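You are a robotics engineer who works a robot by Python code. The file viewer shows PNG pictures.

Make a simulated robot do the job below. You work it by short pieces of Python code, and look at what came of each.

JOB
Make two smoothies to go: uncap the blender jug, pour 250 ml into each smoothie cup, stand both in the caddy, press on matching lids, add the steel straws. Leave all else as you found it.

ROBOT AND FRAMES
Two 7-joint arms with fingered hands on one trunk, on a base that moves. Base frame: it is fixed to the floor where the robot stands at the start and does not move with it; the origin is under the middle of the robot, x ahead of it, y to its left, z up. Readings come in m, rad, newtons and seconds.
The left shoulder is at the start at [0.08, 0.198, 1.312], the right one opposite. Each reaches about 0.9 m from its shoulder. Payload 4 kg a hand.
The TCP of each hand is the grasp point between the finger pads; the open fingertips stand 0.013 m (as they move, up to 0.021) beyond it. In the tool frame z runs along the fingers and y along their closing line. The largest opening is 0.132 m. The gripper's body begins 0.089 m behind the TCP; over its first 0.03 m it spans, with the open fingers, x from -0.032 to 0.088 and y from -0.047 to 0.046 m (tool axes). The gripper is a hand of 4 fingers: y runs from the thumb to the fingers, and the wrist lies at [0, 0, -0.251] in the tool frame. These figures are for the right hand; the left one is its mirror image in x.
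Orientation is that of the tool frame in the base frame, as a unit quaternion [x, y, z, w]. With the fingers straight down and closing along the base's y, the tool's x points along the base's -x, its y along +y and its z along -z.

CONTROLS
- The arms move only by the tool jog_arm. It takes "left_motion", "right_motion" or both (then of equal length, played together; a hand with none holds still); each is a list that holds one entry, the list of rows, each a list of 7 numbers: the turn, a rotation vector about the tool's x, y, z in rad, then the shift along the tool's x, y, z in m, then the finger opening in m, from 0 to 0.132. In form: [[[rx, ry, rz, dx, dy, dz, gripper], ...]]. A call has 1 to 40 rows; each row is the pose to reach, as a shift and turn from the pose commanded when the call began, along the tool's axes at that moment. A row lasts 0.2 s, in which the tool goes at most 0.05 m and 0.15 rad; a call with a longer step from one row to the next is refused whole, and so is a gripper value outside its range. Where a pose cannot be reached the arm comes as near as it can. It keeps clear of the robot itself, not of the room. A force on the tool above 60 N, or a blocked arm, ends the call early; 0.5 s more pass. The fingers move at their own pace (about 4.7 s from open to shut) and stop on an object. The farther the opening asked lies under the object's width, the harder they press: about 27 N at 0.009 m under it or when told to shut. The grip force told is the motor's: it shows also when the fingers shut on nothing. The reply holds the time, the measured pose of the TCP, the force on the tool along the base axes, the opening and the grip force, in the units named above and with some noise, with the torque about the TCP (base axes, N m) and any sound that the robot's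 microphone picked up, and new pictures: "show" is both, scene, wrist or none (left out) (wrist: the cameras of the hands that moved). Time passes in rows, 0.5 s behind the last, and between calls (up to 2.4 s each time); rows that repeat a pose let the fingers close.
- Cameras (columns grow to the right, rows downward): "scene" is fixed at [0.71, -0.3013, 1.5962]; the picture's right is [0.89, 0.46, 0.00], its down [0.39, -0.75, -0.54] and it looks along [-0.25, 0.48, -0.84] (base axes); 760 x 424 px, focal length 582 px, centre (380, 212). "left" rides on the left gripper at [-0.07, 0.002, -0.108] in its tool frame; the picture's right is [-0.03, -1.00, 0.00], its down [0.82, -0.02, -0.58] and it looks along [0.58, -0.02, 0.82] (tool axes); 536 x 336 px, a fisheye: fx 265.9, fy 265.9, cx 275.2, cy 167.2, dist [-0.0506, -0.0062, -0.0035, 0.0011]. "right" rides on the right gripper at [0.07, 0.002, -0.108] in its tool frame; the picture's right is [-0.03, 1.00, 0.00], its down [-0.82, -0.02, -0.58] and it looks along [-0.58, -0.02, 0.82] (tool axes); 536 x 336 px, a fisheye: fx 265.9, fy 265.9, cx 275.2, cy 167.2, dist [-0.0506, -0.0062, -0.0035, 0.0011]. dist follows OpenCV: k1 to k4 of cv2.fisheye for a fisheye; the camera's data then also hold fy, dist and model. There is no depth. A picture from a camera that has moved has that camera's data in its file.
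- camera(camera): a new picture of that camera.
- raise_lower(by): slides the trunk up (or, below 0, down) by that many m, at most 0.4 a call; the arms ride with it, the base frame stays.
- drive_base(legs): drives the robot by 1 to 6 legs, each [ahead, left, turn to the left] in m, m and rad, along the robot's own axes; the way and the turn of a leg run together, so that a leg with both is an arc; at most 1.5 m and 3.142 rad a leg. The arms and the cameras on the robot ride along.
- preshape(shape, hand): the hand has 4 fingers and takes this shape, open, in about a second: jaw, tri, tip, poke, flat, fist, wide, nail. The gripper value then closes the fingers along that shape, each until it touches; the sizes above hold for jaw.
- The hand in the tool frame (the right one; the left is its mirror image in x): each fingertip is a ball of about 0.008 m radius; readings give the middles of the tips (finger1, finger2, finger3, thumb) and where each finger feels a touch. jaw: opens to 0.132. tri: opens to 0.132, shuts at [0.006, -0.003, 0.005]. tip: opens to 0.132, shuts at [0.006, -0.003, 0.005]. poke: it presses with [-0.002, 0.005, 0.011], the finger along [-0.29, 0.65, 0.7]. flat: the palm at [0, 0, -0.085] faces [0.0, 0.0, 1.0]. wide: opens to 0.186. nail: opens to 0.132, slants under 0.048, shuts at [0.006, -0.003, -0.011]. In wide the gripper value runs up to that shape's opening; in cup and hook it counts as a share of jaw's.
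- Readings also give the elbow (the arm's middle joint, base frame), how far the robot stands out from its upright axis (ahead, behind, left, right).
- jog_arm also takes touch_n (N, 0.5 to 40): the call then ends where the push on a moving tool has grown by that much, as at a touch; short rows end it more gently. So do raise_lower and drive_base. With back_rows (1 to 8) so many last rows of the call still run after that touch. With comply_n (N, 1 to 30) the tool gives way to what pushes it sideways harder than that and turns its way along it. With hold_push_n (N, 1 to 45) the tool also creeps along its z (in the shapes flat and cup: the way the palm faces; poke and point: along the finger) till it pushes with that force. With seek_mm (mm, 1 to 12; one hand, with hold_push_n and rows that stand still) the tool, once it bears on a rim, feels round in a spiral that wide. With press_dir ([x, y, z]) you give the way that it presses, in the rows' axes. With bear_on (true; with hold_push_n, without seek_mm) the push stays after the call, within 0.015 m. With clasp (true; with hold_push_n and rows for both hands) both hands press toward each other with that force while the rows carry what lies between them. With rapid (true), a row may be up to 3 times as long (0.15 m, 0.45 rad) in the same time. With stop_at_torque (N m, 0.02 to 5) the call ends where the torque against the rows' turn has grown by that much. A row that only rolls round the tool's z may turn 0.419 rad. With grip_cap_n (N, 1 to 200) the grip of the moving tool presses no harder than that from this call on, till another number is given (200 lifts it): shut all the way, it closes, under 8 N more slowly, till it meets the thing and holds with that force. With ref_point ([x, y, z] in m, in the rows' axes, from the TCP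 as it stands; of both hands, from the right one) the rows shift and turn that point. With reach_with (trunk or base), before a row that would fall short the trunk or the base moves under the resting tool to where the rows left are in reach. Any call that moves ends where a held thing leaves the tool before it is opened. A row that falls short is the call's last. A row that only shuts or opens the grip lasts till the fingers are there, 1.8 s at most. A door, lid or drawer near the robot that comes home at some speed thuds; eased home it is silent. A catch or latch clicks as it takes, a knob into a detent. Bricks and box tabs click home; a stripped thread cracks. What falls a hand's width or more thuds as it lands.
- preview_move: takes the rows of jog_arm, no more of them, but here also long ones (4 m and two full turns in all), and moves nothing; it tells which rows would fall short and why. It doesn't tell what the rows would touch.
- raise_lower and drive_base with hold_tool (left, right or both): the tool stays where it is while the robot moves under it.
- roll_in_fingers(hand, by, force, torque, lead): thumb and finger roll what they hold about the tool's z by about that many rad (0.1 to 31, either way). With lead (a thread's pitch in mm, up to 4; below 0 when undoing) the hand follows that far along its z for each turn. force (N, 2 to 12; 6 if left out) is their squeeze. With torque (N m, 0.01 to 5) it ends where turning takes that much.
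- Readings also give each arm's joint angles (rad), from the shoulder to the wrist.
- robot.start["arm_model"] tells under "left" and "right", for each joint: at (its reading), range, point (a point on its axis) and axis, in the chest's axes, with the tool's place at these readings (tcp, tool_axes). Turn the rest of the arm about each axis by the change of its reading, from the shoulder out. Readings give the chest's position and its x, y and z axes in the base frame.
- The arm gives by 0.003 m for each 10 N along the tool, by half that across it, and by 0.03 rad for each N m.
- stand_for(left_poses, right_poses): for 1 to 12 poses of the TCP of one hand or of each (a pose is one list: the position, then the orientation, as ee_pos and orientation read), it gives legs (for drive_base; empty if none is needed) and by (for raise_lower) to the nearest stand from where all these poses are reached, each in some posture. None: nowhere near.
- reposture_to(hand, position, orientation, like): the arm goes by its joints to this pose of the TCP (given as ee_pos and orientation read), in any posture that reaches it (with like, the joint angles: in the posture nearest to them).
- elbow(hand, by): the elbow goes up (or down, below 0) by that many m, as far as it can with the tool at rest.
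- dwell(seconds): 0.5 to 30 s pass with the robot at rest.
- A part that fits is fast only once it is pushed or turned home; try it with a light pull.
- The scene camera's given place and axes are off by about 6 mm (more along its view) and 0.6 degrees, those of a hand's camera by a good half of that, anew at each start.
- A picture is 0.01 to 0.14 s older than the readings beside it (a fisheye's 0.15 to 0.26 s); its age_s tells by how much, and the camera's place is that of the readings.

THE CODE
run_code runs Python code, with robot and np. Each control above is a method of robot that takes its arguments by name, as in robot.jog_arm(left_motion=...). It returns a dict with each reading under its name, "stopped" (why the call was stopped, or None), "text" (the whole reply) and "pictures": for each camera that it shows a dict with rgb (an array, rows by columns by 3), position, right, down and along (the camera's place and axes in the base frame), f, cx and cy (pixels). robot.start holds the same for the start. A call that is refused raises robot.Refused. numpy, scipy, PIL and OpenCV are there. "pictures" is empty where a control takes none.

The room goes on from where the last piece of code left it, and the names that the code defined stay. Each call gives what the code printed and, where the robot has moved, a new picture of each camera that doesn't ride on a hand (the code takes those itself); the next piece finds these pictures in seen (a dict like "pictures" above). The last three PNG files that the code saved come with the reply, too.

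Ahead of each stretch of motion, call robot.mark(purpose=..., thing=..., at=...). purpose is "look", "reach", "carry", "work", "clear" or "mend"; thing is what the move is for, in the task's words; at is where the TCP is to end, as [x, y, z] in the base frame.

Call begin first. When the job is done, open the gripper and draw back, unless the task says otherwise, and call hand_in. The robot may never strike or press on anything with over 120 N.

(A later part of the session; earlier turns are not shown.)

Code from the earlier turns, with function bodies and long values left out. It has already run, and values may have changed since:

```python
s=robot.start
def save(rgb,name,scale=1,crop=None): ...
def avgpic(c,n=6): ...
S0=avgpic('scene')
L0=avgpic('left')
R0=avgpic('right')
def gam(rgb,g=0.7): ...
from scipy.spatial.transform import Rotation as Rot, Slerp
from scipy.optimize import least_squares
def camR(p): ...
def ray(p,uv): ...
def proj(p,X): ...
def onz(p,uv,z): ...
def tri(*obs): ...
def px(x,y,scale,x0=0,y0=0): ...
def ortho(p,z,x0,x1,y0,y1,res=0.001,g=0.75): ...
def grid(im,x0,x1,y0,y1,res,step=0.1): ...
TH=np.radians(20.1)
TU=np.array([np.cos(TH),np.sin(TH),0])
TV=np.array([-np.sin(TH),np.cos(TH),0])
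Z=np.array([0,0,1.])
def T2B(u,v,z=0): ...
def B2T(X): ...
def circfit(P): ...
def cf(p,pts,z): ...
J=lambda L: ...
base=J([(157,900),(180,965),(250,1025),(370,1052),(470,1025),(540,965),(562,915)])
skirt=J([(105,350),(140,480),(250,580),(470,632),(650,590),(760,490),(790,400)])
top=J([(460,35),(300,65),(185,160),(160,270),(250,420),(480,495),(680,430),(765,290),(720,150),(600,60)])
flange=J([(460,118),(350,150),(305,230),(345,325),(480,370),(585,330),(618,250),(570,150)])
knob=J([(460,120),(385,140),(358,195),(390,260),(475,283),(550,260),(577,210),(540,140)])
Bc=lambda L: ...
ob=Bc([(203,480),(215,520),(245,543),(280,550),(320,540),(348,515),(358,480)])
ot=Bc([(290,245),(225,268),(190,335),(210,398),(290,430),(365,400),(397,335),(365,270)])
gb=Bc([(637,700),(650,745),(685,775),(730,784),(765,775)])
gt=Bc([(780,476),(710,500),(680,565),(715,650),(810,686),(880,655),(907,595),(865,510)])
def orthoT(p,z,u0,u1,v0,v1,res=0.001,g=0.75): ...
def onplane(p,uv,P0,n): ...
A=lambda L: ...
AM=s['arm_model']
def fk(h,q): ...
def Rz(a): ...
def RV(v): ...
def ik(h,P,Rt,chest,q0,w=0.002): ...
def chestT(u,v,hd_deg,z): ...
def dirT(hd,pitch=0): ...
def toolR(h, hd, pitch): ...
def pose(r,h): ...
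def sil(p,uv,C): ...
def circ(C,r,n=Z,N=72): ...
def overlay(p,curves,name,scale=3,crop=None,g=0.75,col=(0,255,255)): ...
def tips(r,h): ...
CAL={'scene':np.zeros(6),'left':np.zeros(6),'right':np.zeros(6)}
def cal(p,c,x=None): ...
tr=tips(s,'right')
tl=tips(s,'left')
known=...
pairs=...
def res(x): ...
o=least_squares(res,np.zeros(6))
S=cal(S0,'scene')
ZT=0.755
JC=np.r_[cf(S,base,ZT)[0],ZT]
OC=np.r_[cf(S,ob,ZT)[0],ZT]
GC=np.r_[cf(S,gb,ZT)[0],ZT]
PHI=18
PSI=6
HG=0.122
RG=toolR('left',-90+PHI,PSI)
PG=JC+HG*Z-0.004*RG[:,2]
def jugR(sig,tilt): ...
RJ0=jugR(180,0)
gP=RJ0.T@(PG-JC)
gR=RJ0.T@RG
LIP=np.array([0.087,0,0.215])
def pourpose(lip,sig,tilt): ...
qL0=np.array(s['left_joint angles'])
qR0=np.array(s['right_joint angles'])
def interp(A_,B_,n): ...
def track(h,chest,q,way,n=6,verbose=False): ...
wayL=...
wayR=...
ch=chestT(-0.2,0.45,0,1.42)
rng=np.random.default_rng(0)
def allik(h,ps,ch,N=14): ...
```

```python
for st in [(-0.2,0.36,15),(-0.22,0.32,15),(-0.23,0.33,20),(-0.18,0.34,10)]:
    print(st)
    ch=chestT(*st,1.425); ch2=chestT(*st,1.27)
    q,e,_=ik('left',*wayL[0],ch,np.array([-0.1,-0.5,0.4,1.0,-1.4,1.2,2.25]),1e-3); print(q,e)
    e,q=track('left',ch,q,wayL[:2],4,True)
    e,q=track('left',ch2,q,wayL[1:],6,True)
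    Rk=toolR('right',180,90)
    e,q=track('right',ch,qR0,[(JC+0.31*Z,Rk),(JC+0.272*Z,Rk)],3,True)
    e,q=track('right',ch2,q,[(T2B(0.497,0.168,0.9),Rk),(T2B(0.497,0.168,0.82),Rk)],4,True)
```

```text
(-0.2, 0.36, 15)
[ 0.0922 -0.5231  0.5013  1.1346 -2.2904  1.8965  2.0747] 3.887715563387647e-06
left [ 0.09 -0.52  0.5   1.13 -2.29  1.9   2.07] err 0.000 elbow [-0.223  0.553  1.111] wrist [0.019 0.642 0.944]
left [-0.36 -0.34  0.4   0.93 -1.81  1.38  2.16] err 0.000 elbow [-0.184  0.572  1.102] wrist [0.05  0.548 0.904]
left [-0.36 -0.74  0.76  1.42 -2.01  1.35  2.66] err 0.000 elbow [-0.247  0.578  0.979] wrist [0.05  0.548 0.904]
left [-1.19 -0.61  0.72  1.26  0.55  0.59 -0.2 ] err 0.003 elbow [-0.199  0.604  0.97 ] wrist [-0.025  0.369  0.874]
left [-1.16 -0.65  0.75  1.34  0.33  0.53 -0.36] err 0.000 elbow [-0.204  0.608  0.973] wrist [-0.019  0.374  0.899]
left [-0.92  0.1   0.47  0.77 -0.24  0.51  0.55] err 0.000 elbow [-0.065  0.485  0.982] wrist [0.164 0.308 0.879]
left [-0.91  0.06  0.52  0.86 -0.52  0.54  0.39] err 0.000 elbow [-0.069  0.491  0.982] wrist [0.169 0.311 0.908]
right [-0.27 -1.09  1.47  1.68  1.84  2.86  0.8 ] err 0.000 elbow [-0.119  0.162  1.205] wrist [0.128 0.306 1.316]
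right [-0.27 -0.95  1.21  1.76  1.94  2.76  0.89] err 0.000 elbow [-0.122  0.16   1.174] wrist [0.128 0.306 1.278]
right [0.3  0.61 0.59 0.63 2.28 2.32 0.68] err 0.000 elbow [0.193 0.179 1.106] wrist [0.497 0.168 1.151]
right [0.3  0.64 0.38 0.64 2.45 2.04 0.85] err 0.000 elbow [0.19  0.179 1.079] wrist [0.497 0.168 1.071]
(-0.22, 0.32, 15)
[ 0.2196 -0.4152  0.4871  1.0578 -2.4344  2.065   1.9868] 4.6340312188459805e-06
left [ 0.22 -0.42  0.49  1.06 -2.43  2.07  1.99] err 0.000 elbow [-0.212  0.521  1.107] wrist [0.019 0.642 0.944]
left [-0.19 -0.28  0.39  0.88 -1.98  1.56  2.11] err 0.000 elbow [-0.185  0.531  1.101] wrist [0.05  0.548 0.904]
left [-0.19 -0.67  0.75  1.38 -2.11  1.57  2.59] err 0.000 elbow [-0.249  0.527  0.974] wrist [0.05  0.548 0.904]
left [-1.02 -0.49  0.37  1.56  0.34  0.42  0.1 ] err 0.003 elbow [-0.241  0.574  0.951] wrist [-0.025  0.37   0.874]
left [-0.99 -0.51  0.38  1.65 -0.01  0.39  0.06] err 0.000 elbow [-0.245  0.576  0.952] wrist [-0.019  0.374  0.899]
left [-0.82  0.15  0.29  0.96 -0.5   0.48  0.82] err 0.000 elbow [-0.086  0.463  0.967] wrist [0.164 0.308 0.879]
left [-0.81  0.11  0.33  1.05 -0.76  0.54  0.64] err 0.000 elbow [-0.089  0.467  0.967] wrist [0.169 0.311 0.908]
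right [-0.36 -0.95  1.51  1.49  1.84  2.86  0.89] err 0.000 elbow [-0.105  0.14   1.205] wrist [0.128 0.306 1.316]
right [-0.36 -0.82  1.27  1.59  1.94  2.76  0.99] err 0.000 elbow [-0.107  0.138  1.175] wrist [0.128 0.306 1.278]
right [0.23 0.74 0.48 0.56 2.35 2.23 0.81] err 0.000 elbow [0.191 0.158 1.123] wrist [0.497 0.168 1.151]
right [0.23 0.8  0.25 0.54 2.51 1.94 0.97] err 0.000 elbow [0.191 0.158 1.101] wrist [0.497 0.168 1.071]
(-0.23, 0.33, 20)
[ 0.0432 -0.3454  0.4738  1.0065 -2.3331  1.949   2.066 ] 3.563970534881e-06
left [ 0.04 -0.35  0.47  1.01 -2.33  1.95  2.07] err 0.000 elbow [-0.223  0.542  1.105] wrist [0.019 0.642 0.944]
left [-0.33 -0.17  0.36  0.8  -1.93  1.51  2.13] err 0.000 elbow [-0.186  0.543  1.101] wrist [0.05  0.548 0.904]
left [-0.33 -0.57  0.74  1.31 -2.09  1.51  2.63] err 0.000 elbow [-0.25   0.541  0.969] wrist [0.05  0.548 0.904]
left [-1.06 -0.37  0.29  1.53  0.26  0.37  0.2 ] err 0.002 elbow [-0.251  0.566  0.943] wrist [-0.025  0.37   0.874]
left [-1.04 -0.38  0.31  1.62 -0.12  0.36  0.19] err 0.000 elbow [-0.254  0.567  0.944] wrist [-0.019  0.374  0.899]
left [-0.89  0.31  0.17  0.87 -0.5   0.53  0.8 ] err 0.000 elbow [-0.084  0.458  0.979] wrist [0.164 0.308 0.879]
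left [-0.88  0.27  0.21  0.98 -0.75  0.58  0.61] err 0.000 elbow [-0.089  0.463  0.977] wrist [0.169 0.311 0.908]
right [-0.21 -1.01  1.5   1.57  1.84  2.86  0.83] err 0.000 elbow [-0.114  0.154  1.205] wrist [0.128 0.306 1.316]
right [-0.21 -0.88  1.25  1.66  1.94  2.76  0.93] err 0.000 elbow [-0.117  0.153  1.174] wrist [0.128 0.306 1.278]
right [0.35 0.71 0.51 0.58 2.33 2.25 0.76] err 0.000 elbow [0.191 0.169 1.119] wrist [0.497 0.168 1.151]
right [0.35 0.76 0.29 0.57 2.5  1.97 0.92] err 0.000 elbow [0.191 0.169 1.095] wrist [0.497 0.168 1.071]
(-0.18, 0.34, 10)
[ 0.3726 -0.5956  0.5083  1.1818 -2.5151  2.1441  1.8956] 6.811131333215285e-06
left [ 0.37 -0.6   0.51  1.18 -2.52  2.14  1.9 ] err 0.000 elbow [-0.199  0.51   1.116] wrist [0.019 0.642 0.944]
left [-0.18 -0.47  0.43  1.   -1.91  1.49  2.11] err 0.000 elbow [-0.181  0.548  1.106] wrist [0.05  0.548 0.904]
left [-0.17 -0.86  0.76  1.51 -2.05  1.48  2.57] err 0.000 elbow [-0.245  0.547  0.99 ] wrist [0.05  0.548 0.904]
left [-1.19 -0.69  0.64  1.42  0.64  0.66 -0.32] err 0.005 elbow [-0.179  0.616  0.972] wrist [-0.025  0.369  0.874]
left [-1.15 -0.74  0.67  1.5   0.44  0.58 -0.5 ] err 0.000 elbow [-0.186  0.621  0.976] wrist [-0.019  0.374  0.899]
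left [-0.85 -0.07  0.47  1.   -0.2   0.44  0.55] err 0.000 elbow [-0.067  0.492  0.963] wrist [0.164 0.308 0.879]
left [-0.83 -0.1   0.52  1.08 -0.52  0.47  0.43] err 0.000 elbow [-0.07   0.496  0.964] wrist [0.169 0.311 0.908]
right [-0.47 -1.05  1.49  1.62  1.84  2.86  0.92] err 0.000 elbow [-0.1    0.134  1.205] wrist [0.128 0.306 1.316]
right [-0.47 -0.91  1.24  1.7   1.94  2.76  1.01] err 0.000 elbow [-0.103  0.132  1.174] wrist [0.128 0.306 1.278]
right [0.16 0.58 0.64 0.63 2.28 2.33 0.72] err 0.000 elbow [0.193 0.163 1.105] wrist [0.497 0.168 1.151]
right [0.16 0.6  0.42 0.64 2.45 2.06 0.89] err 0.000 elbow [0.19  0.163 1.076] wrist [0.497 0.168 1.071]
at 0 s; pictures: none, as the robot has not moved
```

```python
def zfit(p,pts,C):
    zs=np.arange(0.76,1.1,0.001); d=[np.linalg.norm(cf(p,pts,z)[0]-C[:2]) for z in zs]; z=zs[np.argmin(d)]
    return z,min(d),cf(p,pts,z)[1]
for n,c in dict(skirt=skirt,top=top,flange=flange,knob=knob).items(): print(n,zfit(S,c,JC))
print('cups',zfit(S,ot,OC),zfit(S,gt,GC))
cv=[circ(JC,0.058),circ(JC+0.226*Z,0.078),circ(JC+0.26*Z,0.066),circ(OC,0.029),circ(OC+0.125*Z,0.036),circ(GC,0.029),circ(GC+0.125*Z,0.036)]
overlay(R0,cv,'a.png',5,(320,150,536,336))
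print('leg',B2T(onz(R0,px(580,137,2),0)))
ch=chestT(-0.2,0.36,15,1.425); q1=np.array([0.09,-0.52,0.5,1.13,-2.29,1.9,2.07])
for t in np.linspace(0,1,11):
    q=qL0+(q1-qL0)*t; p,Rm,pts,_=fk('left',q); Rm=ch[1]@Rm; zz=Rm[:,2]; cam=Rm@np.array([0.58,0,0.82])
    print(round(t,1),B2T(ch[0]+ch[1]@p),'z',np.array([zz@TU,zz@TV,zz[2]]).round(2),'cam',np.array([cam@TU,cam@TV,cam[2]]).round(2))
```

```text
skirt (np.float64(0.9810000000000002), np.float64(0.0011220744604804689), np.float64(0.07816635364071613))
top (np.float64(1.0160000000000002), np.float64(0.0015753669196427623), np.float64(0.0668575726638407))
flange (np.float64(1.0200000000000002), np.float64(0.0012002917535403595), np.float64(0.035810799020008166))
knob (np.float64(1.0330000000000004), np.float64(0.0007284690723497598), np.float64(0.023957838496406085))
cups (np.float64(0.8760000000000001), np.float64(0.00029984369506493), np.float64(0.03576795536956081)) (np.float64(0.8840000000000001), np.float64(0.0001704015656013136), np.float64(0.035646775548298405))
leg [0.0264 0.0444 0.    ]
0.0 [-0.0125  0.9321  1.0771] z [ 0.  0. -1.] cam [-0.56 -0.15 -0.82]
0.1 [0.0294 0.9585 1.0354] z [ 0.05  0.16 -0.99] cam [-0.46 -0.15 -0.88]
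0.2 [0.0645 0.9989 1.0092] z [ 0.1   0.4  -0.91] cam [-0.36 -0.   -0.94]
0.3 [0.1034 1.0348 1.0069] z [ 0.17  0.65 -0.74] cam [-0.25  0.26 -0.94]
0.4 [0.1575 1.0438 1.0252] z [ 0.33  0.8  -0.5 ] cam [-0.09  0.53 -0.85]
0.5 [0.2266 1.006  1.0481] z [ 0.58  0.78 -0.24] cam [ 0.17  0.71 -0.69]
0.6 [0.2925 0.913  1.0552] z [ 0.83  0.55 -0.06] cam [ 0.49  0.69 -0.54]
0.7 [0.3258 0.7757 1.0348] z [0.99 0.14 0.  ] cam [ 0.77  0.43 -0.48]
0.8 [0.3019 0.623  0.9919] z [ 0.95 -0.32 -0.03] cam [ 0.85  0.01 -0.53]
0.9 [0.2175 0.4906 0.9456] z [ 0.69 -0.72 -0.1 ] cam [ 0.66 -0.42 -0.63]
1.0 [0.0957 0.4037 0.9177] z [ 0.3  -0.95 -0.1 ] cam [ 0.23 -0.72 -0.66]
at 0 s; pictures: a.png
```

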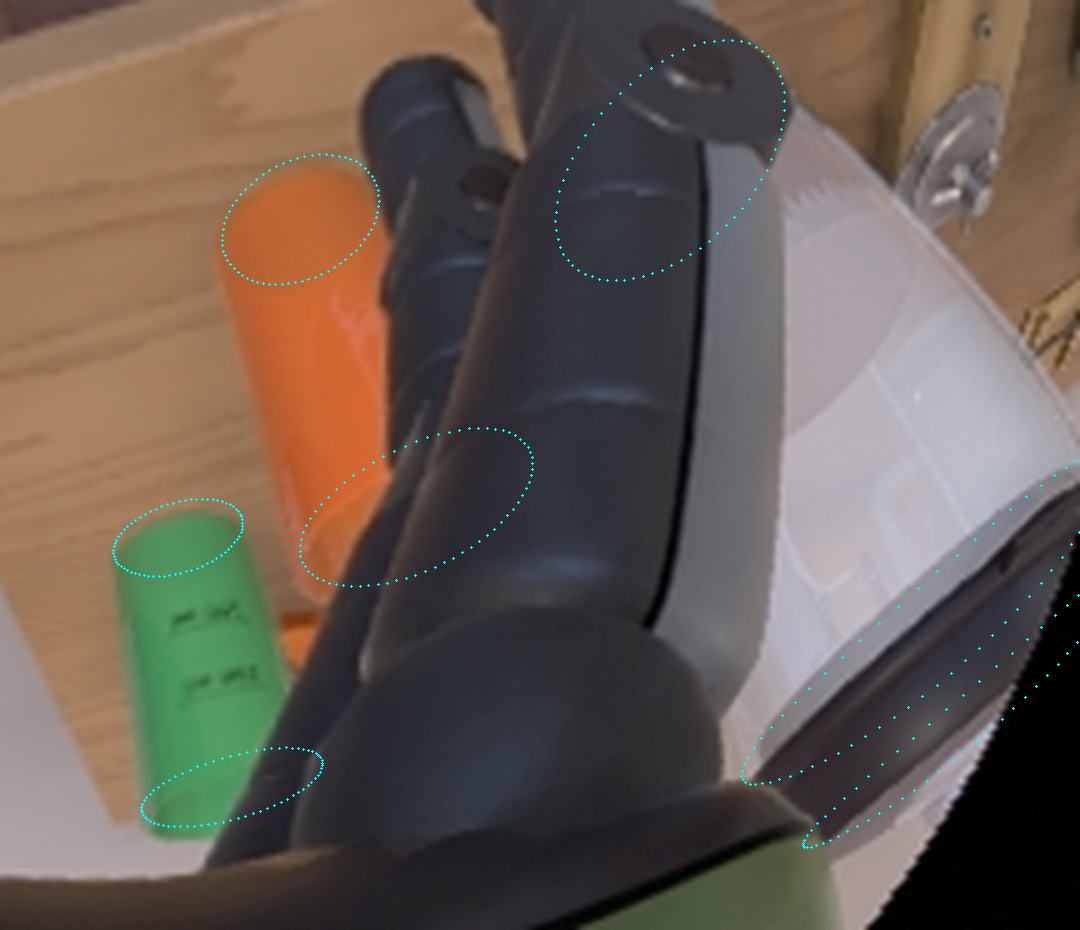

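```python
ST=dict(s)
def upd(r,show=True):
    ST.update({k:v for k,v in r.items() if k!='pictures'})
    if show: print(r['text'])
    return r
def leg_to(u,v,hd):
    x,y,h=ST['robot x, y, heading']; d=T2B(u,v)-[x,y,0]; th=TH+np.radians(hd)-h
    w=Rz(-h-th/2)@d/np.sinc(th/2/np.pi); return [float(w[0]),float(w[1]),float(th)]
def mark(p,t,at): robot.mark(purpose=p,thing=t,at=[round(float(a),4) for a in at])
mark('reach','blender jug lid',T2B(0.187,0.325,1.078))
r=upd(robot.raise_lower(by=0.115))
print(leg_to(-0.2,0.36,15))
if r['right_ee_pos'][2]>1.07:
    r=upd(robot.drive_base(legs=[leg_to(-0.2,0.36,15)]))
    print(B2T(r['robot x, y, heading'][:2]),np.degrees(r['robot x, y, heading'][2]-TH),B2T(r['right_ee_pos']),B2T(r['left_ee_pos']))
    L1=avgpic('left',4);R1=avgpic('right',4);S1=avgpic('scene',4);st1=dict(ST)
    save(gam(L1['rgb']),'a.png',2);save(gam(R1['rgb']),'b.png',2)
```

```text
t: 1.9
left_ee_pos: [0.333, 0.5058, 1.0763]
left_orientation: [0.0, 1.0, -0.001, -0.001]
left_ft_force: [-0.2, -0.4, 0.1]
left_wrist_torque: [-0.02, 0.03, -0.02]
left_width: 0.1318
left_gripper_force: 0.1
left_shape: jaw
left_fingertips: [[-0.0192, 0.0741, 0.0054], [0.0182, 0.074, 0.0049], [0.0181, -0.0735, 0.0048], [-0.0178, -0.0743, 0.005]]
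left_joint angles: [0.887, -0.435, 1.679, 0.698, 1.005, -2.527, 1.689]
left_elbow: [0.1414, 0.2721, 1.2515]
right_ee_pos: [0.3656, -0.1347, 1.0777]
right_orientation: [0.0, 1.0, -0.001, -0.001]
right_ft_force: [-0.3, -0.1, 0.9]
right_wrist_torque: [0.01, 0.01, 0.01]
right_width: 0.1319
right_gripper_force: 0.0
right_shape: jaw
right_fingertips: [[0.0178, 0.0737, 0.0046], [-0.0181, 0.0742, 0.0051], [-0.0179, -0.0737, 0.005], [0.0181, -0.0745, 0.0049]]
right_joint angles: [-0.216, -0.923, 1.641, 1.337, 1.871, 2.834, 0.517]
right_elbow: [0.0858, -0.1992, 1.2219]
trunk travel left (down, up): [-0.836, 0.004]
robot x, y, heading: [0.0011, 0.0004, 0.001]
stands out: [0.427, 0.275, 0.589, 0.289]
chest position: [0.0019, 0.0012, 1.4241]
chest axes: [[1.0, 0.0, -0.0012], [0.0, 1.0, -0.0008], [0.0012, 0.0008, 1.0]]
[0.2724209975632175, 0.06493585703815384, 0.6116105674500097]
t: 4.6
left_ee_pos: [0.2107, 0.7484, 1.0761]
left_orientation: [-0.305, 0.952, -0.002, -0.002]
left_ft_force: [-0.3, -0.1, 0.5]
left_wrist_torque: [-0.03, -0.02, 0.01]
left_width: 0.1318
left_gripper_force: 0.0
left_shape: jaw
left_fingertips: [[-0.0192, 0.0741, 0.0054], [0.0182, 0.074, 0.0049], [0.0181, -0.0735, 0.0048], [-0.0178, -0.0743, 0.005]]
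left_joint angles: [0.887, -0.438, 1.679, 0.703, 1.011, -2.534, 1.696]
left_elbow: [0.1904, 0.4475, 1.2522]
right_ee_pos: [0.6098, 0.2468, 1.0792]
right_orientation: [-0.303, 0.953, -0.002, -0.001]
right_ft_force: [0.2, 0.1, -0.6]
right_wrist_torque: [0.0, 0.02, -0.01]
right_width: 0.1319
right_gripper_force: 0.1
right_shape: jaw
right_fingertips: [[0.0178, 0.0737, 0.0046], [-0.0181, 0.0742, 0.0051], [-0.0179, -0.0737, 0.005], [0.0181, -0.0745, 0.0049]]
right_joint angles: [-0.216, -0.925, 1.644, 1.333, 1.869, 2.836, 0.515]
right_elbow: [0.4144, 0.0317, 1.2196]
trunk travel left (down, up): [-0.834, 0.006]
robot x, y, heading: [0.2362, 0.1428, 0.617]
stands out: [0.428, 0.275, 0.589, 0.288]
chest position: [0.2358, 0.1474, 1.4241]
chest axes: [[0.8146, 0.58, -0.0026], [-0.58, 0.8146, -0.0015], [0.0013, 0.0027, 1.0]]
[-0.201   0.3609  0.    ] 15.25149595957179 [0.1856 0.3301 1.0792] [-0.0169  0.9383  1.0761]
at 5 s; pictures: scene, a.png, b.png
```

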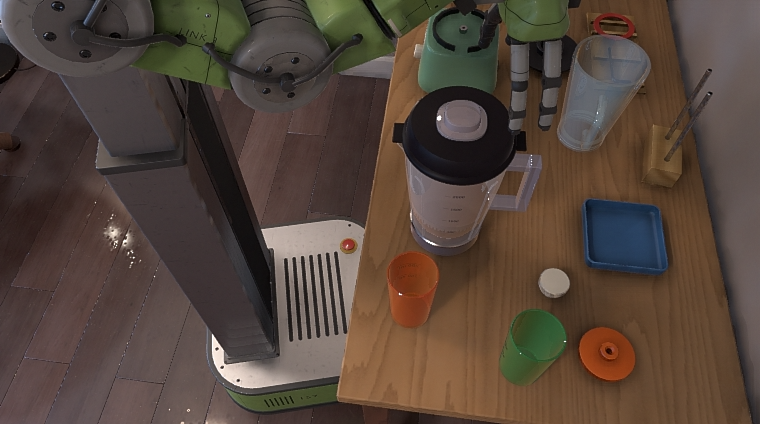

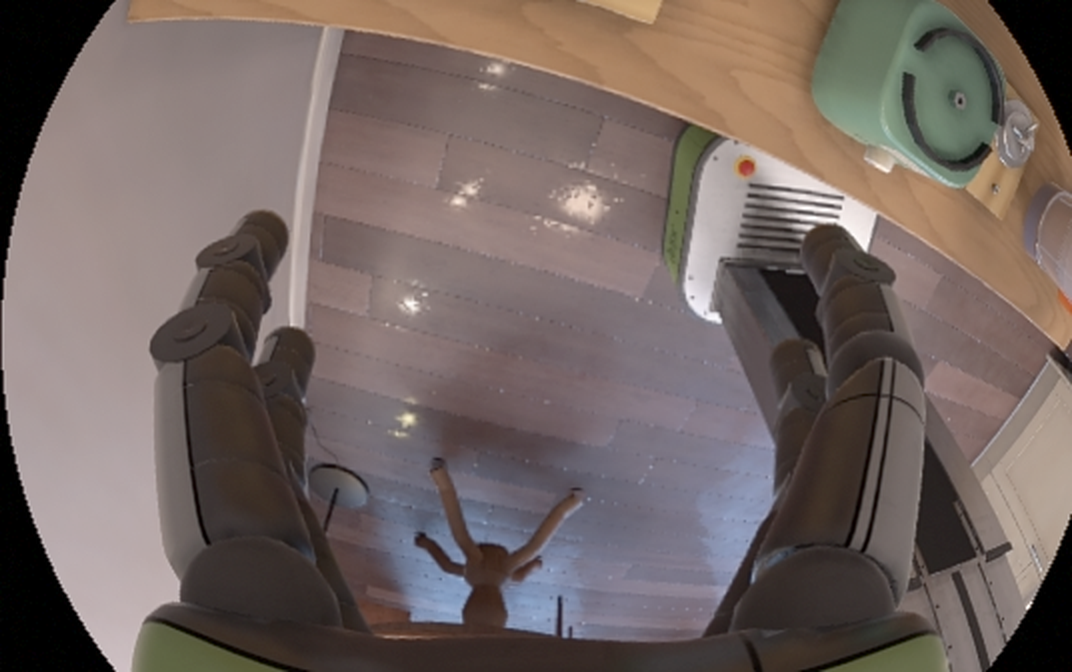

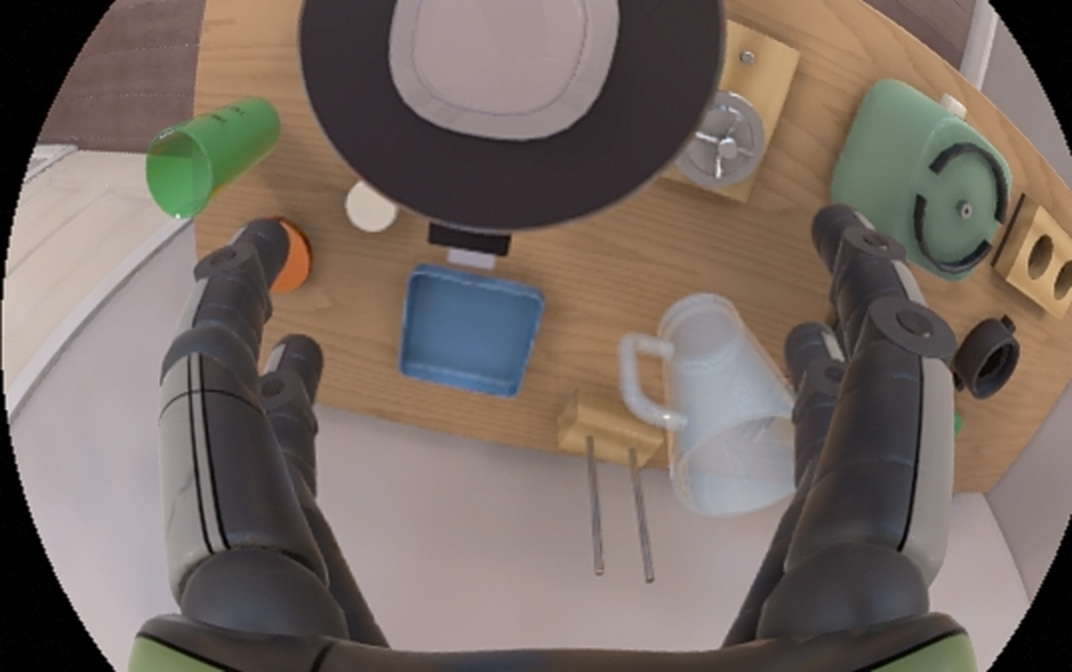

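```python
def chest_now(): return np.array(ST['chest position']),np.array(ST['chest axes']).T
def vT(v): return np.array([v@TU,v@TV,v[2]]).round(3)
ch=chest_now()
print('green lid edge',B2T(onz(R1,px(960,423,2),0.77)))
print('hub',[B2T(tri(*o)[0]) for o in [((S,A([(373,110)])[0]),(L1,px(959,99,2))),((S,A([(373,110)])[0]),(R1,px(967,211,2))),((L1,px(959,99,2)),(R1,px(967,211,2)))]])
for q in [(728,20),(799,50),(747,201)]: print('block',B2T(onz(R1,px(*q,2),0.78)))
print('blade',B2T(tri((R1,px(728,148,2)),(L1,px(1024,131,2)))[0]), 'screw',B2T(tri((R1,px(747,57,2)),(L1,px(996,188,2)))[0]))
Rmid=toolR('left',28,18); Wmid=T2B(-0.04,0.83,1.13); Pmid=Wmid+0.251*Rmid[:,2]
qm,e,pts=ik('left',Pmid,Rmid,ch,np.array([0.75,-0.6,1.0,1.1,-1.6,0.6,1.9]),1e-3); print(qm,e,B2T(Pmid))
qn=np.array(ST['left_joint angles'])
for t in np.linspace(0,1,6):
    p,Rm,pts,_=fk('left',qn+(qm-qn)*t); print(B2T(ch[0]+ch[1]@p))
```

```text
green lid edge [0.4098 1.032  0.77  ]
hub [array([0.1306, 0.6681, 0.8737]), array([0.1287, 0.6386, 0.8978]), array([0.1302, 0.6672, 0.8727])]
block [0.0784 0.4431 0.78  ]
block [0.0772 0.5081 0.78  ]
block [0.2196 0.5108 0.78  ]
blade [0.1822 0.4726 0.7932] screw [0.1028 0.4673 0.7799]
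[ 0.8251 -0.9605  1.6581  0.6563 -1.9509  0.6902  3.002 ] 0.02647136928791332 [0.1708 0.9421 1.0524]
[-0.0164  0.9379  1.0773]
[-0.0316  1.005   1.045 ]
[-0.0544  1.0886  1.0671]
[-0.0175  1.1276  1.1253]
[0.0878 1.08   1.1342]
[0.1692 0.9428 1.048 ]
at 5 s; pictures: none, as the robot has not moved
```

```python
from scipy.interpolate import CubicSpline, PchipInterpolator
from scipy.spatial.transform import RotationSpline
Rmid=toolR('left',30,6); Wmid=T2B(-0.02,0.78,1.05); Pmid=Wmid+0.251*Rmid[:,2]
qm,e,pts=ik('left',Pmid,Rmid,ch,np.array([0.55,-0.6,0.7,1.15,-0.7,0.45,1.7]),1e-3); print(qm,e,B2T(Pmid))
for t in np.linspace(0,1,6):
    p,Rm,pts,_=fk('left',qn+(qm-qn)*t); print(B2T(ch[0]+ch[1]@p))
def wp(u,v,z,hd,pitch,h='left'):
    Rm=toolR(h,hd,pitch); return (T2B(u,v,z)+0.251*Rm[:,2],Rm)
way=[wp(-0.05,0.70,1.0,-25,6),wp(-0.02,0.645,0.96,-62,6)]
track('left',ch,qm,way+[(PG,RG)],6,True)
print([B2T(w[0]) for w in way])
```

```text
[ 0.6509 -0.8627  1.318   0.7989 -1.2441  0.5104  2.4712] 6.28916200441988e-06 [0.1962 0.9048 1.0238]
[-0.0164  0.9379  1.0773]
[0.007  0.9782 1.0226]
[0.0161 1.0383 1.0006]
[0.0479 1.0714 1.0172]
[0.121  1.0332 1.0381]
[0.1962 0.9048 1.0237]
left [ 0.51 -1.03  1.26  0.82 -1.9   1.44  2.22] err 0.000 elbow [-0.226  0.526  1.182] wrist [-0.05  0.7   1.  ]
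left [ 0.15 -0.9   1.13  0.73 -2.16  1.75  2.  ] err 0.000 elbow [-0.23   0.552  1.164] wrist [-0.02   0.645  0.96 ]
left [-0.39 -0.46  0.86  0.46 -1.75  1.39  2.  ] err 0.000 elbow [-0.154  0.573  1.132] wrist [0.05  0.548 0.904]
[array([0.1762, 0.5945, 0.9738]), array([0.0972, 0.4246, 0.9338])]
at 5 s; pictures: none, as the robot has not moved
```

```python
def quat(Rm): return [float(a) for a in Rot.from_matrix(Rm).as_quat()]
def brief(r,hs=('left','right')):
    upd(r,False)
    print('t',r['t'],'stopped',r['stopped'],'chest z',r['chest position'][2])
    for h in hs:
        print(h,'T',B2T(r[h+'_ee_pos']),'F',r[h+'_ft_force'],'M',r[h+'_wrist_torque'],'w',r[h+'_width'],'g',r[h+'_gripper_force'],'q',r[h+'_joint angles'])
    for k in r:
        if k not in s: print('  ',k,':',r[k])
    return r
mark('reach','blender jug',PG)
r=brief(robot.reposture_to(hand='left',position=[float(a) for a in Pmid],orientation=quat(Rmid),like=[float(a) for a in qm]))
L2=avgpic('left',6); st2=dict(ST)
save(gam(L2['rgb']),'a.png',3)
```

```text
Traceback (most recent call last):
  File "code19", line 12, in <module>
    r=brief(robot.reposture_to(hand='left',position=[float(a) for a in Pmid],orientation=quat(Rmid),like=[float(a) for a in qm]))
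            ~~~~~~~~~~~~~~~~~~^^^^^^^^^^^^^^^^^^^^^^^^^^^^^^^^^^^^^^^^^^^^^^^^^^^^^^^^^^^^^^^^^^^^^^^^^^^^^^^^^^^^^^^^^^^^^^^^^^
Refused: it found no way there; nothing moved
at 5 s; pictures: scene
```

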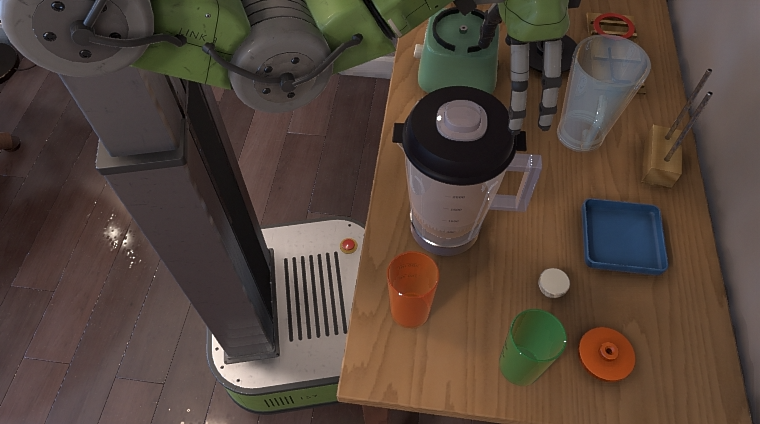

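```python
def cur(h): return pose(ST,h)
def rowof(c,ps,g):
    return [float(a) for a in np.r_[Rot.from_matrix(c[1].T@ps[1]).as_rotvec(),c[1].T@(ps[0]-c[0]),g]]
def path(c,way,dl=0.04,da=0.12,n=None,smooth=2,ease=True):
    # evenly timed poses through the way points, corners rounded, eased at both ends
    pts=[c]+list(way)
    seg=[max(np.linalg.norm(b[0]-a[0])/dl,Rot.from_matrix(a[1].T@b[1]).magnitude()/da,1e-3) for a,b in zip(pts,pts[1:])]
    T=np.r_[0,np.cumsum(seg)]; sl=Slerp(T,Rot.from_matrix([p[1] for p in pts])); PP=np.array([p[0] for p in pts])
    N=n or int(np.ceil(T[-1]+(1.2 if ease else 0)))
    w=np.ones(N)
    if ease and N>2: w[0]=0.5; w[-1]=0.4
    tt=np.cumsum(w)/w.sum()*T[-1]; out=[]
    for t in tt:
        hw=min(smooth*0.5,t,T[-1]-t); ts=np.clip(t+hw*np.linspace(-1,1,7),0,T[-1])
        out.append((np.array([np.interp(ts,T,PP[:,i]).mean() for i in range(3)]),sl(ts).mean().as_matrix()))
    return out
def preview(h,way,g=0.1):
    c=cur(h); r=robot.preview_move(**{h+'_motion':[[rowof(c,w,g) for w in way]]}); print(r['text']); return r
preview('left',[(Pmid,Rmid)])
preview('left',[(Pmid,Rmid)]+way+[(PG,RG)])
print(robot.stand_for(left_poses=[[float(a) for a in w[0]]+quat(w[1]) for w in wayL])['text'])
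```

```text
every row is in reach
left fingertips at the last pose, as now bent (base frame): [[0.37, 0.84, 1.044], [0.368, 0.837, 1.008], [0.481, 0.742, 1.008], [0.483, 0.745, 1.044]]
every row is in reach
left fingertips at the last pose, as now bent (base frame): [[0.624, 0.245, 0.896], [0.622, 0.248, 0.86], [0.505, 0.157, 0.86], [0.507, 0.154, 0.895]]
legs: []
by: -0.6
at 5 s; pictures: scene
```

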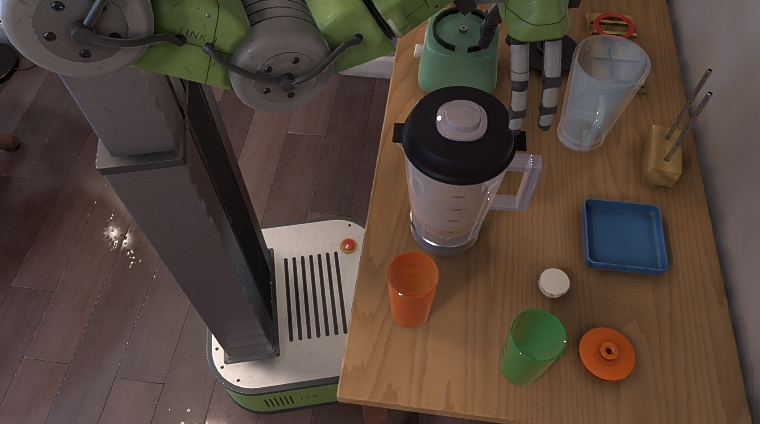

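```python
def pl(w): return [float(a) for a in w[0]]+quat(w[1])
for w in wayL: print(B2T(w[0]),robot.stand_for(left_poses=[pl(w)])['text'].replace('\n','; '))
preview('left',[(Pmid,Rmid)]+way+[(PG,RG),(PG+0.05*Z,RG)]+wayL[2:]);
```

```text
[0.0961 0.4044 0.9179] legs: []; by: -0.1
[0.1268 0.3098 0.8774] legs: []; by: -0.1
[0.1781 0.2295 0.9222] legs: []; by: -0.1
[0.1654 0.2188 0.9696] legs: []; by: -0.1
[0.3511 0.1486 0.933 ] legs: [[0.075, 0.0, 0.0]]; by: -0.2
[0.332  0.1352 0.9824] legs: [[0.075, 0.0, 0.0]]; by: -0.2
left hand would fall short: row 6, 7, 8, 9 (row 6: joint 5 at its end (1 is at the shoulder); short by 0.043 m and 0.611 rad; the last pose is in reach with the trunk moved by -0.05 m; with reach_with the robot looks for a place from which the rows are in reach)
left fingertips at the last pose, as now bent (base frame): [[0.794, 0.111, 1.057], [0.811, 0.142, 1.053], [0.842, 0.106, 0.913], [0.825, 0.075, 0.917]]
at 5 s; pictures: scene
```

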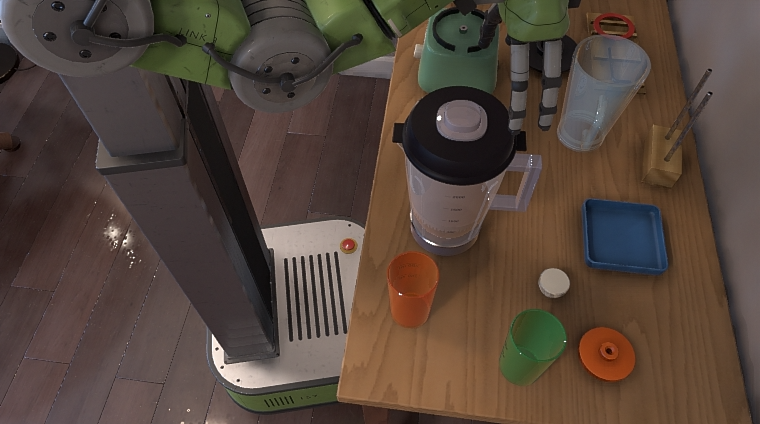

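```python
ch=chest_now()
def shoulder(h): c=chest_now(); return c[0]+c[1]@np.array(AM[h]['point'][1])
def armhd(h,W): d=W-shoulder(h); return np.degrees(np.arctan2(d@TV,d@TU))
c=cur('left'); W0=c[0]-0.251*c[1][:,2]; hd0=armhd('left',W0); print(B2T(W0),hd0,B2T(shoulder('left')))
W1=T2B(-0.02,0.77,1.03); hd1=armhd('left',W1); print(hd1)
up=[]
for t in np.linspace(0,1,9)[1:]:
    W=W0+(W1-W0)*t**1.4; hd=armhd('left',W); pit=90*(1-t)+4*t
    Rm=toolR('left',hd,pit)@RV([0,0,np.radians(hd0-15.5)*max(0,1-t/0.7)])
    up.append((W+0.251*Rm[:,2],Rm)); print(B2T(up[-1][0]))
print(Rot.from_matrix(c[1].T@up[0][1]).magnitude())
track('left',ch,np.array(ST['left_joint angles']),up+way+[(PG,RG)],3,True)
preview('left',up+way+[(PG,RG),(PG+0.05*Z,RG)]+wayL[2:]);
```

```text
[-0.0158  0.9393  1.3271] 66.22234962142875 [-0.176   0.5756  1.424 ]
51.24300809329664
[0.0032 0.9728 1.0643]
[0.0227 0.9982 1.0509]
[0.0427 1.0164 1.0396]
[0.0627 1.0264 1.0309]
[0.0826 1.0273 1.0248]
[0.1019 1.0179 1.0204]
[0.1202 0.9975 1.0168]
[0.1367 0.9653 1.0125]
0.24449052847189714
left [ 0.88 -0.43  1.51  0.9   0.81 -2.25  1.65] err 0.000 elbow [-0.137  0.662  1.223] wrist [-0.016  0.93   1.311]
left [ 0.86 -0.46  1.38  1.05  0.63 -1.94  1.63] err 0.000 elbow [-0.142  0.648  1.2  ] wrist [-0.017  0.915  1.285]
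left [ 0.84 -0.51  1.27  1.17  0.49 -1.63  1.65] err 0.000 elbow [-0.15   0.629  1.18 ] wrist [-0.017  0.896  1.252]
left [ 0.82 -0.56  1.16  1.26  0.36 -1.3   1.68] err 0.000 elbow [-0.159  0.607  1.163] wrist [-0.018  0.875  1.215]
left [ 0.78 -0.59  1.05  1.32  0.26 -0.97  1.73] err 0.000 elbow [-0.171  0.586  1.149] wrist [-0.018  0.851  1.173]
left [ 0.74 -0.61  0.92  1.35  0.16 -0.62  1.73] err 0.000 elbow [-0.182  0.566  1.138] wrist [-0.019  0.826  1.129]
left [ 0.69 -0.61  0.8   1.35  0.06 -0.25  1.64] err 0.000 elbow [-0.194  0.55   1.128] wrist [-0.02   0.799  1.081]
left [ 0.63 -0.59  0.66  1.32 -0.03  0.12  1.53] err 0.000 elbow [-0.204  0.541  1.119] wrist [-0.02  0.77  1.03]
left [ 0.51 -0.97  1.1   0.98 -1.92  1.43  2.28] err 0.001 elbow [-0.234  0.519  1.167] wrist [-0.05  0.7   1.  ]
left [ 0.15 -0.85  0.99  0.88 -2.17  1.76  2.05] err 0.000 elbow [-0.239  0.547  1.152] wrist [-0.02   0.645  0.96 ]
left [-0.39 -0.45  0.75  0.59 -1.76  1.38  2.06] err 0.000 elbow [-0.164  0.574  1.123] wrist [0.05  0.548 0.904]
left hand would fall short: row 9, 10, 11, 12, 13, 14, 15, 16 (row 9: the arm would meet the robot's body; short by 0.349 m and 1.361 rad; the last pose is in reach with the trunk moved by -0.05 m; with reach_with the robot looks for a place from which the rows are in reach)
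left fingertips at the last pose, as now bent (base frame): [[0.794, 0.111, 1.057], [0.811, 0.142, 1.053], [0.842, 0.106, 0.913], [0.825, 0.075, 0.917]]
at 5 s; pictures: scene
```

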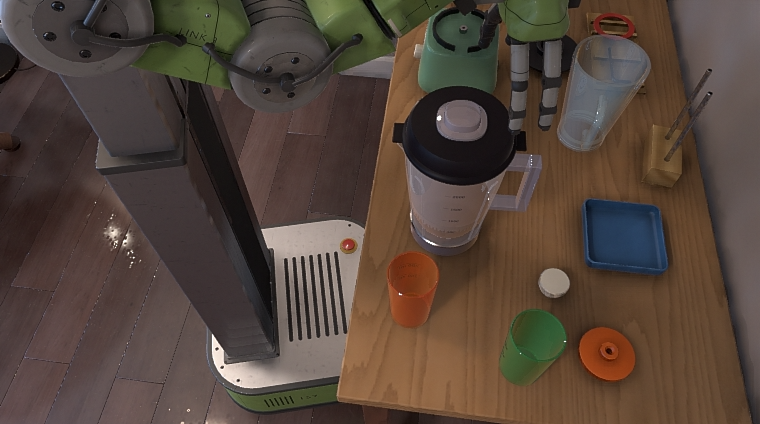

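```python
def swing(W1,pit1):
    up=[]
    for t in np.linspace(0,1,9)[1:]:
        W=W0+(W1-W0)*t**1.3; hd=armhd('left',W); pit=90*(1-t)+pit1*t
        Rm=toolR('left',hd,pit)@RV([0,0,np.radians(hd0-15.5)*max(0,1-t/0.7)])
        up.append((W+0.251*Rm[:,2],Rm))
    return up
for W1,pit1,way in [(T2B(0.03,0.78,1.01),2,[wp(0.02,0.74,0.99,10,4),wp(0.01,0.69,0.97,-28,6),wp(0.005,0.635,0.945,-62,6)]),(T2B(0.05,0.76,1.0),0,[wp(0.03,0.73,0.98,10,2),wp(0.02,0.68,0.96,-30,4),wp(0.012,0.635,0.94,-64,6)])]:
    up=swing(W1,pit1)
    track('left',ch,np.array(ST['left_joint angles']),up[::2]+up[-1:]+way+[(PG,RG)],3,True)
    preview('left',up+way+[(PG,RG),(PG+0.05*Z,RG)]+[(w[0]+0.12*Z,w[1]) for w in wayL[2:]]);
```

```text
left [ 0.87 -0.43  1.49  0.91  0.79 -2.23  1.64] err 0.000 elbow [-0.137  0.661  1.221] wrist [-0.013  0.929  1.306]
left [ 0.81 -0.49  1.24  1.14  0.46 -1.57  1.62] err 0.000 elbow [-0.147  0.63   1.177] wrist [-0.003  0.895  1.239]
left [ 0.71 -0.52  1.    1.24  0.23 -0.88  1.71] err 0.000 elbow [-0.162  0.597  1.146] wrist [0.009 0.853 1.155]
left [ 0.59 -0.48  0.75  1.21  0.04 -0.16  1.61] err 0.000 elbow [-0.175  0.578  1.123] wrist [0.022 0.805 1.061]
left [ 0.51 -0.41  0.61  1.15 -0.05  0.22  1.52] err 0.000 elbow [-0.176  0.576  1.112] wrist [0.03 0.78 1.01]
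left [ 0.43 -0.66  1.03  0.78 -1.23  0.71  2.3 ] err 0.001 elbow [-0.183  0.57   1.147] wrist [0.02 0.74 0.99]
left [ 0.29 -0.74  1.03  0.77 -1.74  1.25  2.27] err 0.000 elbow [-0.202  0.559  1.15 ] wrist [0.01 0.69 0.97]
left [ 0.05 -0.75  0.97  0.76 -2.06  1.64  2.07] err 0.000 elbow [-0.217  0.562  1.145] wrist [0.005 0.635 0.945]
left [-0.39 -0.45  0.77  0.56 -1.76  1.38  2.04] err 0.000 elbow [-0.162  0.574  1.125] wrist [0.05  0.548 0.904]
left hand would fall short: row 17 (row 17: the arm would meet the other arm; short by 0.008 m and 0.07 rad; the last pose is in reach with the trunk moved by -0.45 m; with reach_with the robot looks for a place from which the rows are in reach)
left fingertips at the last pose, as now bent (base frame): [[0.794, 0.11, 1.177], [0.811, 0.142, 1.173], [0.842, 0.106, 1.033], [0.824, 0.075, 1.037]]
left [ 0.86 -0.43  1.49  0.92  0.79 -2.22  1.63] err 0.000 elbow [-0.137  0.66   1.22 ] wrist [-0.011  0.927  1.306]
left [ 0.78 -0.49  1.23  1.15  0.45 -1.54  1.61] err 0.000 elbow [-0.147  0.627  1.176] wrist [0.002 0.889 1.236]
left [ 0.67 -0.52  0.99  1.24  0.22 -0.84  1.7 ] err 0.000 elbow [-0.162  0.594  1.145] wrist [0.02  0.842 1.15 ]
left [ 0.51 -0.46  0.72  1.2   0.03 -0.1   1.59] err 0.000 elbow [-0.174  0.578  1.121] wrist [0.039 0.788 1.052]
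left [ 0.42 -0.38  0.58  1.13 -0.07  0.29  1.5 ] err 0.000 elbow [-0.173  0.579  1.11 ] wrist [0.05 0.76 1.  ]
left [ 0.38 -0.58  0.88  0.87 -1.13  0.68  2.24] err 0.001 elbow [-0.183  0.57   1.134] wrist [0.03 0.73 0.98]
left [ 0.22 -0.66  0.89  0.85 -1.69  1.24  2.27] err 0.000 elbow [-0.202  0.562  1.136] wrist [0.02 0.68 0.96]
left [ 0.04 -0.67  0.84  0.84 -2.09  1.67  2.08] err 0.000 elbow [-0.216  0.563  1.133] wrist [0.012 0.635 0.94 ]
left [-0.39 -0.43  0.69  0.65 -1.77  1.37  2.08] err 0.000 elbow [-0.168  0.574  1.119] wrist [0.05  0.548 0.904]
left hand would fall short: row 17 (row 17: the arm would meet the other arm; short by 0.008 m and 0.07 rad; the last pose is in reach with the trunk moved by -0.45 m; with reach_with the robot looks for a place from which the rows are in reach)
left fingertips at the last pose, as now bent (base frame): [[0.794, 0.11, 1.177], [0.811, 0.142, 1.173], [0.842, 0.106, 1.033], [0.824, 0.075, 1.037]]
at 5 s; pictures: scene
```

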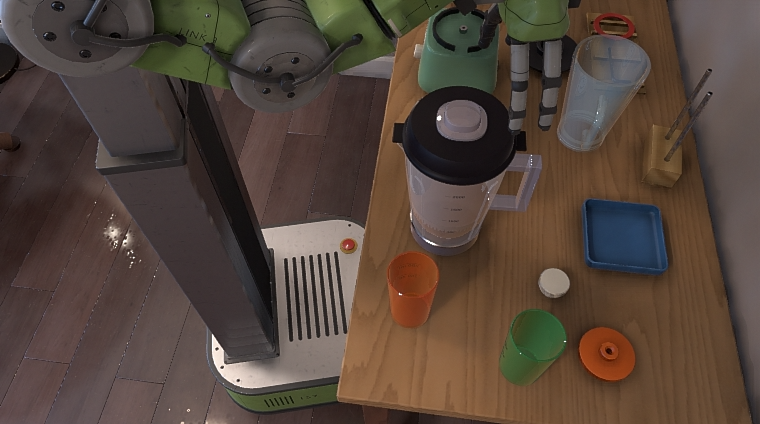

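```python
CMD={h:cur(h) for h in ('left','right')}; GR={'left':0.132,'right':0.132}
def sync(*hs):
    for h in hs or ('left','right'): CMD[h]=cur(h)
def play(plans,quiet=False,**kw):
    # plans: hand -> (list of poses, opening or list of openings)
    N=max(len(p[0]) for p in plans.values()); r=None
    for i0 in range(0,N,40):
        args={};last={}
        for h,(ps,g) in plans.items():
            g=GR[h] if g is None else g
            gs=list(g) if np.ndim(g) else [g]*len(ps)
            ps=list(ps)+[ps[-1]]*(N-len(ps)); gs=gs+[gs[-1]]*(N-len(gs))
            args[h+'_motion']=[[rowof(CMD[h],p,gg) for p,gg in zip(ps[i0:i0+40],gs[i0:i0+40])]]
            last[h]=(ps[i0:i0+40][-1],gs[i0:i0+40][-1])
        r=robot.jog_arm(**args,**kw); upd(r,False)
        for h in last: CMD[h],GR[h]=last[h]
        if r['stopped'] or 'hold_push_n' in kw or 'comply_n' in kw: sync(*plans)
        if r['stopped']: break
    if not quiet: brief(r,tuple(plans))
    return r
def move(h,way,g=None,dl=0.04,da=0.12,n=None,smooth=2,ease=True,**kw):
    return play({h:(path(CMD[h],way,dl,da,n,smooth,ease),g)},**kw)
mark('reach','blender jug',PG)
r=move('left',up[:5],dl=0.045,da=0.135)
L2=avgpic('left',6); st2=dict(ST)
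save(gam(L2['rgb']),'a.png',3)
```

```text
t 7.6 stopped None chest z 1.4215
left T [0.1432 1.0073 1.0142] F [0.2, -0.6, -0.3] M [0.0, -0.05, -0.01] w 0.1318 g 0.1 q [0.667, -0.496, 0.925, 1.314, 0.234, -0.885, 1.707]
   left joints allow a turn about the tool's z of : [4.712, -1.222]
at 8 s; pictures: scene, a.png
```

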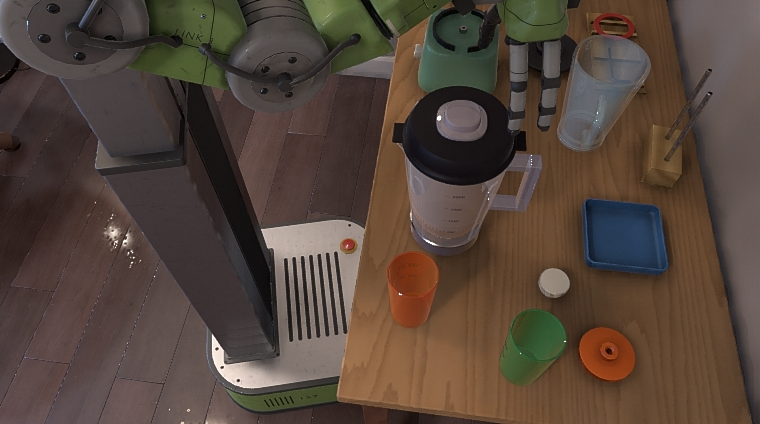

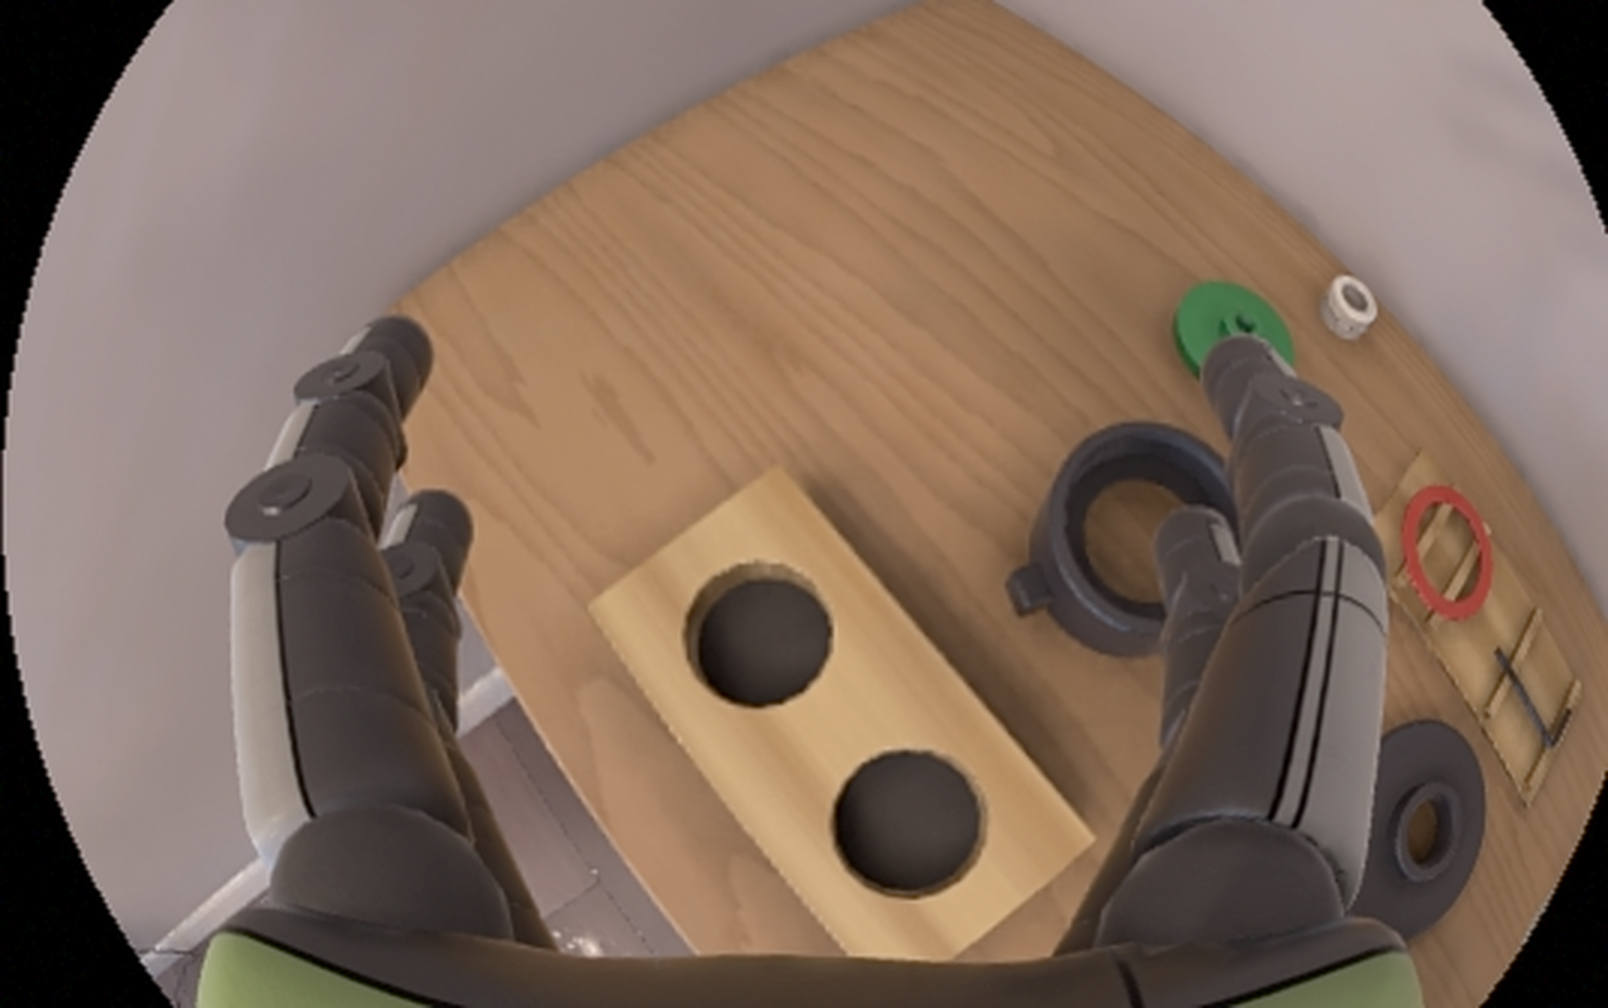

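```python
r=brief(robot.preshape(shape='wide',hand='left'),('left',)); print(r['left_fingertips']); GR['left']=0.186
ps=path(CMD['left'],up[5:]+way,0.04,0.11,smooth=1)
pr=robot.preview_move(left_motion=[[rowof(CMD['left'],p,0.186) for p in ps+[(PG,RG),(PG+0.05*Z,RG)]+[(w[0]+0.05*Z,w[1]) for w in wayL[2:4]]]]); print(len(ps),pr['text'])
if pr['text'].startswith('every'):
    r=play({'left':(ps,0.186)})
    L3=avgpic('left',4); st3=dict(ST); save(gam(L3['rgb']),'a.png',2.5)
    R3=avgpic('right',4); save(gam(R3['rgb']),'b.png',2.5)
```

```text
t 8.5 stopped None chest z 1.4215
left T [0.1432 1.0073 1.0142] F [1.1, -0.7, -0.4] M [-0.02, 0.0, -0.03] w 0.1861 g 0.0 q [0.667, -0.496, 0.925, 1.314, 0.234, -0.885, 1.705]
[[-0.0181, 0.1012, -0.0129], [0.0179, 0.1001, -0.012], [0.0178, -0.1015, -0.0123], [-0.0184, -0.1015, -0.0136]]
24 every row is in reach
left fingertips at the last pose, as now bent (base frame): [[0.593, 0.153, 1.115], [0.607, 0.185, 1.107], [0.642, 0.12, 0.919], [0.626, 0.088, 0.927]]
t 14.0 stopped None chest z 1.4204
left T [0.119  0.4091 0.9157] F [-0.1, 0.1, 0.6] M [0.02, 0.01, 0.01] w 0.186 g 0.0 q [0.045, -0.637, 0.714, 0.988, -2.103, 1.674, 2.136]
   left joints allow a turn about the tool's z of : [5.236, -0.873]
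at 14 s; pictures: scene, a.png, b.png
```

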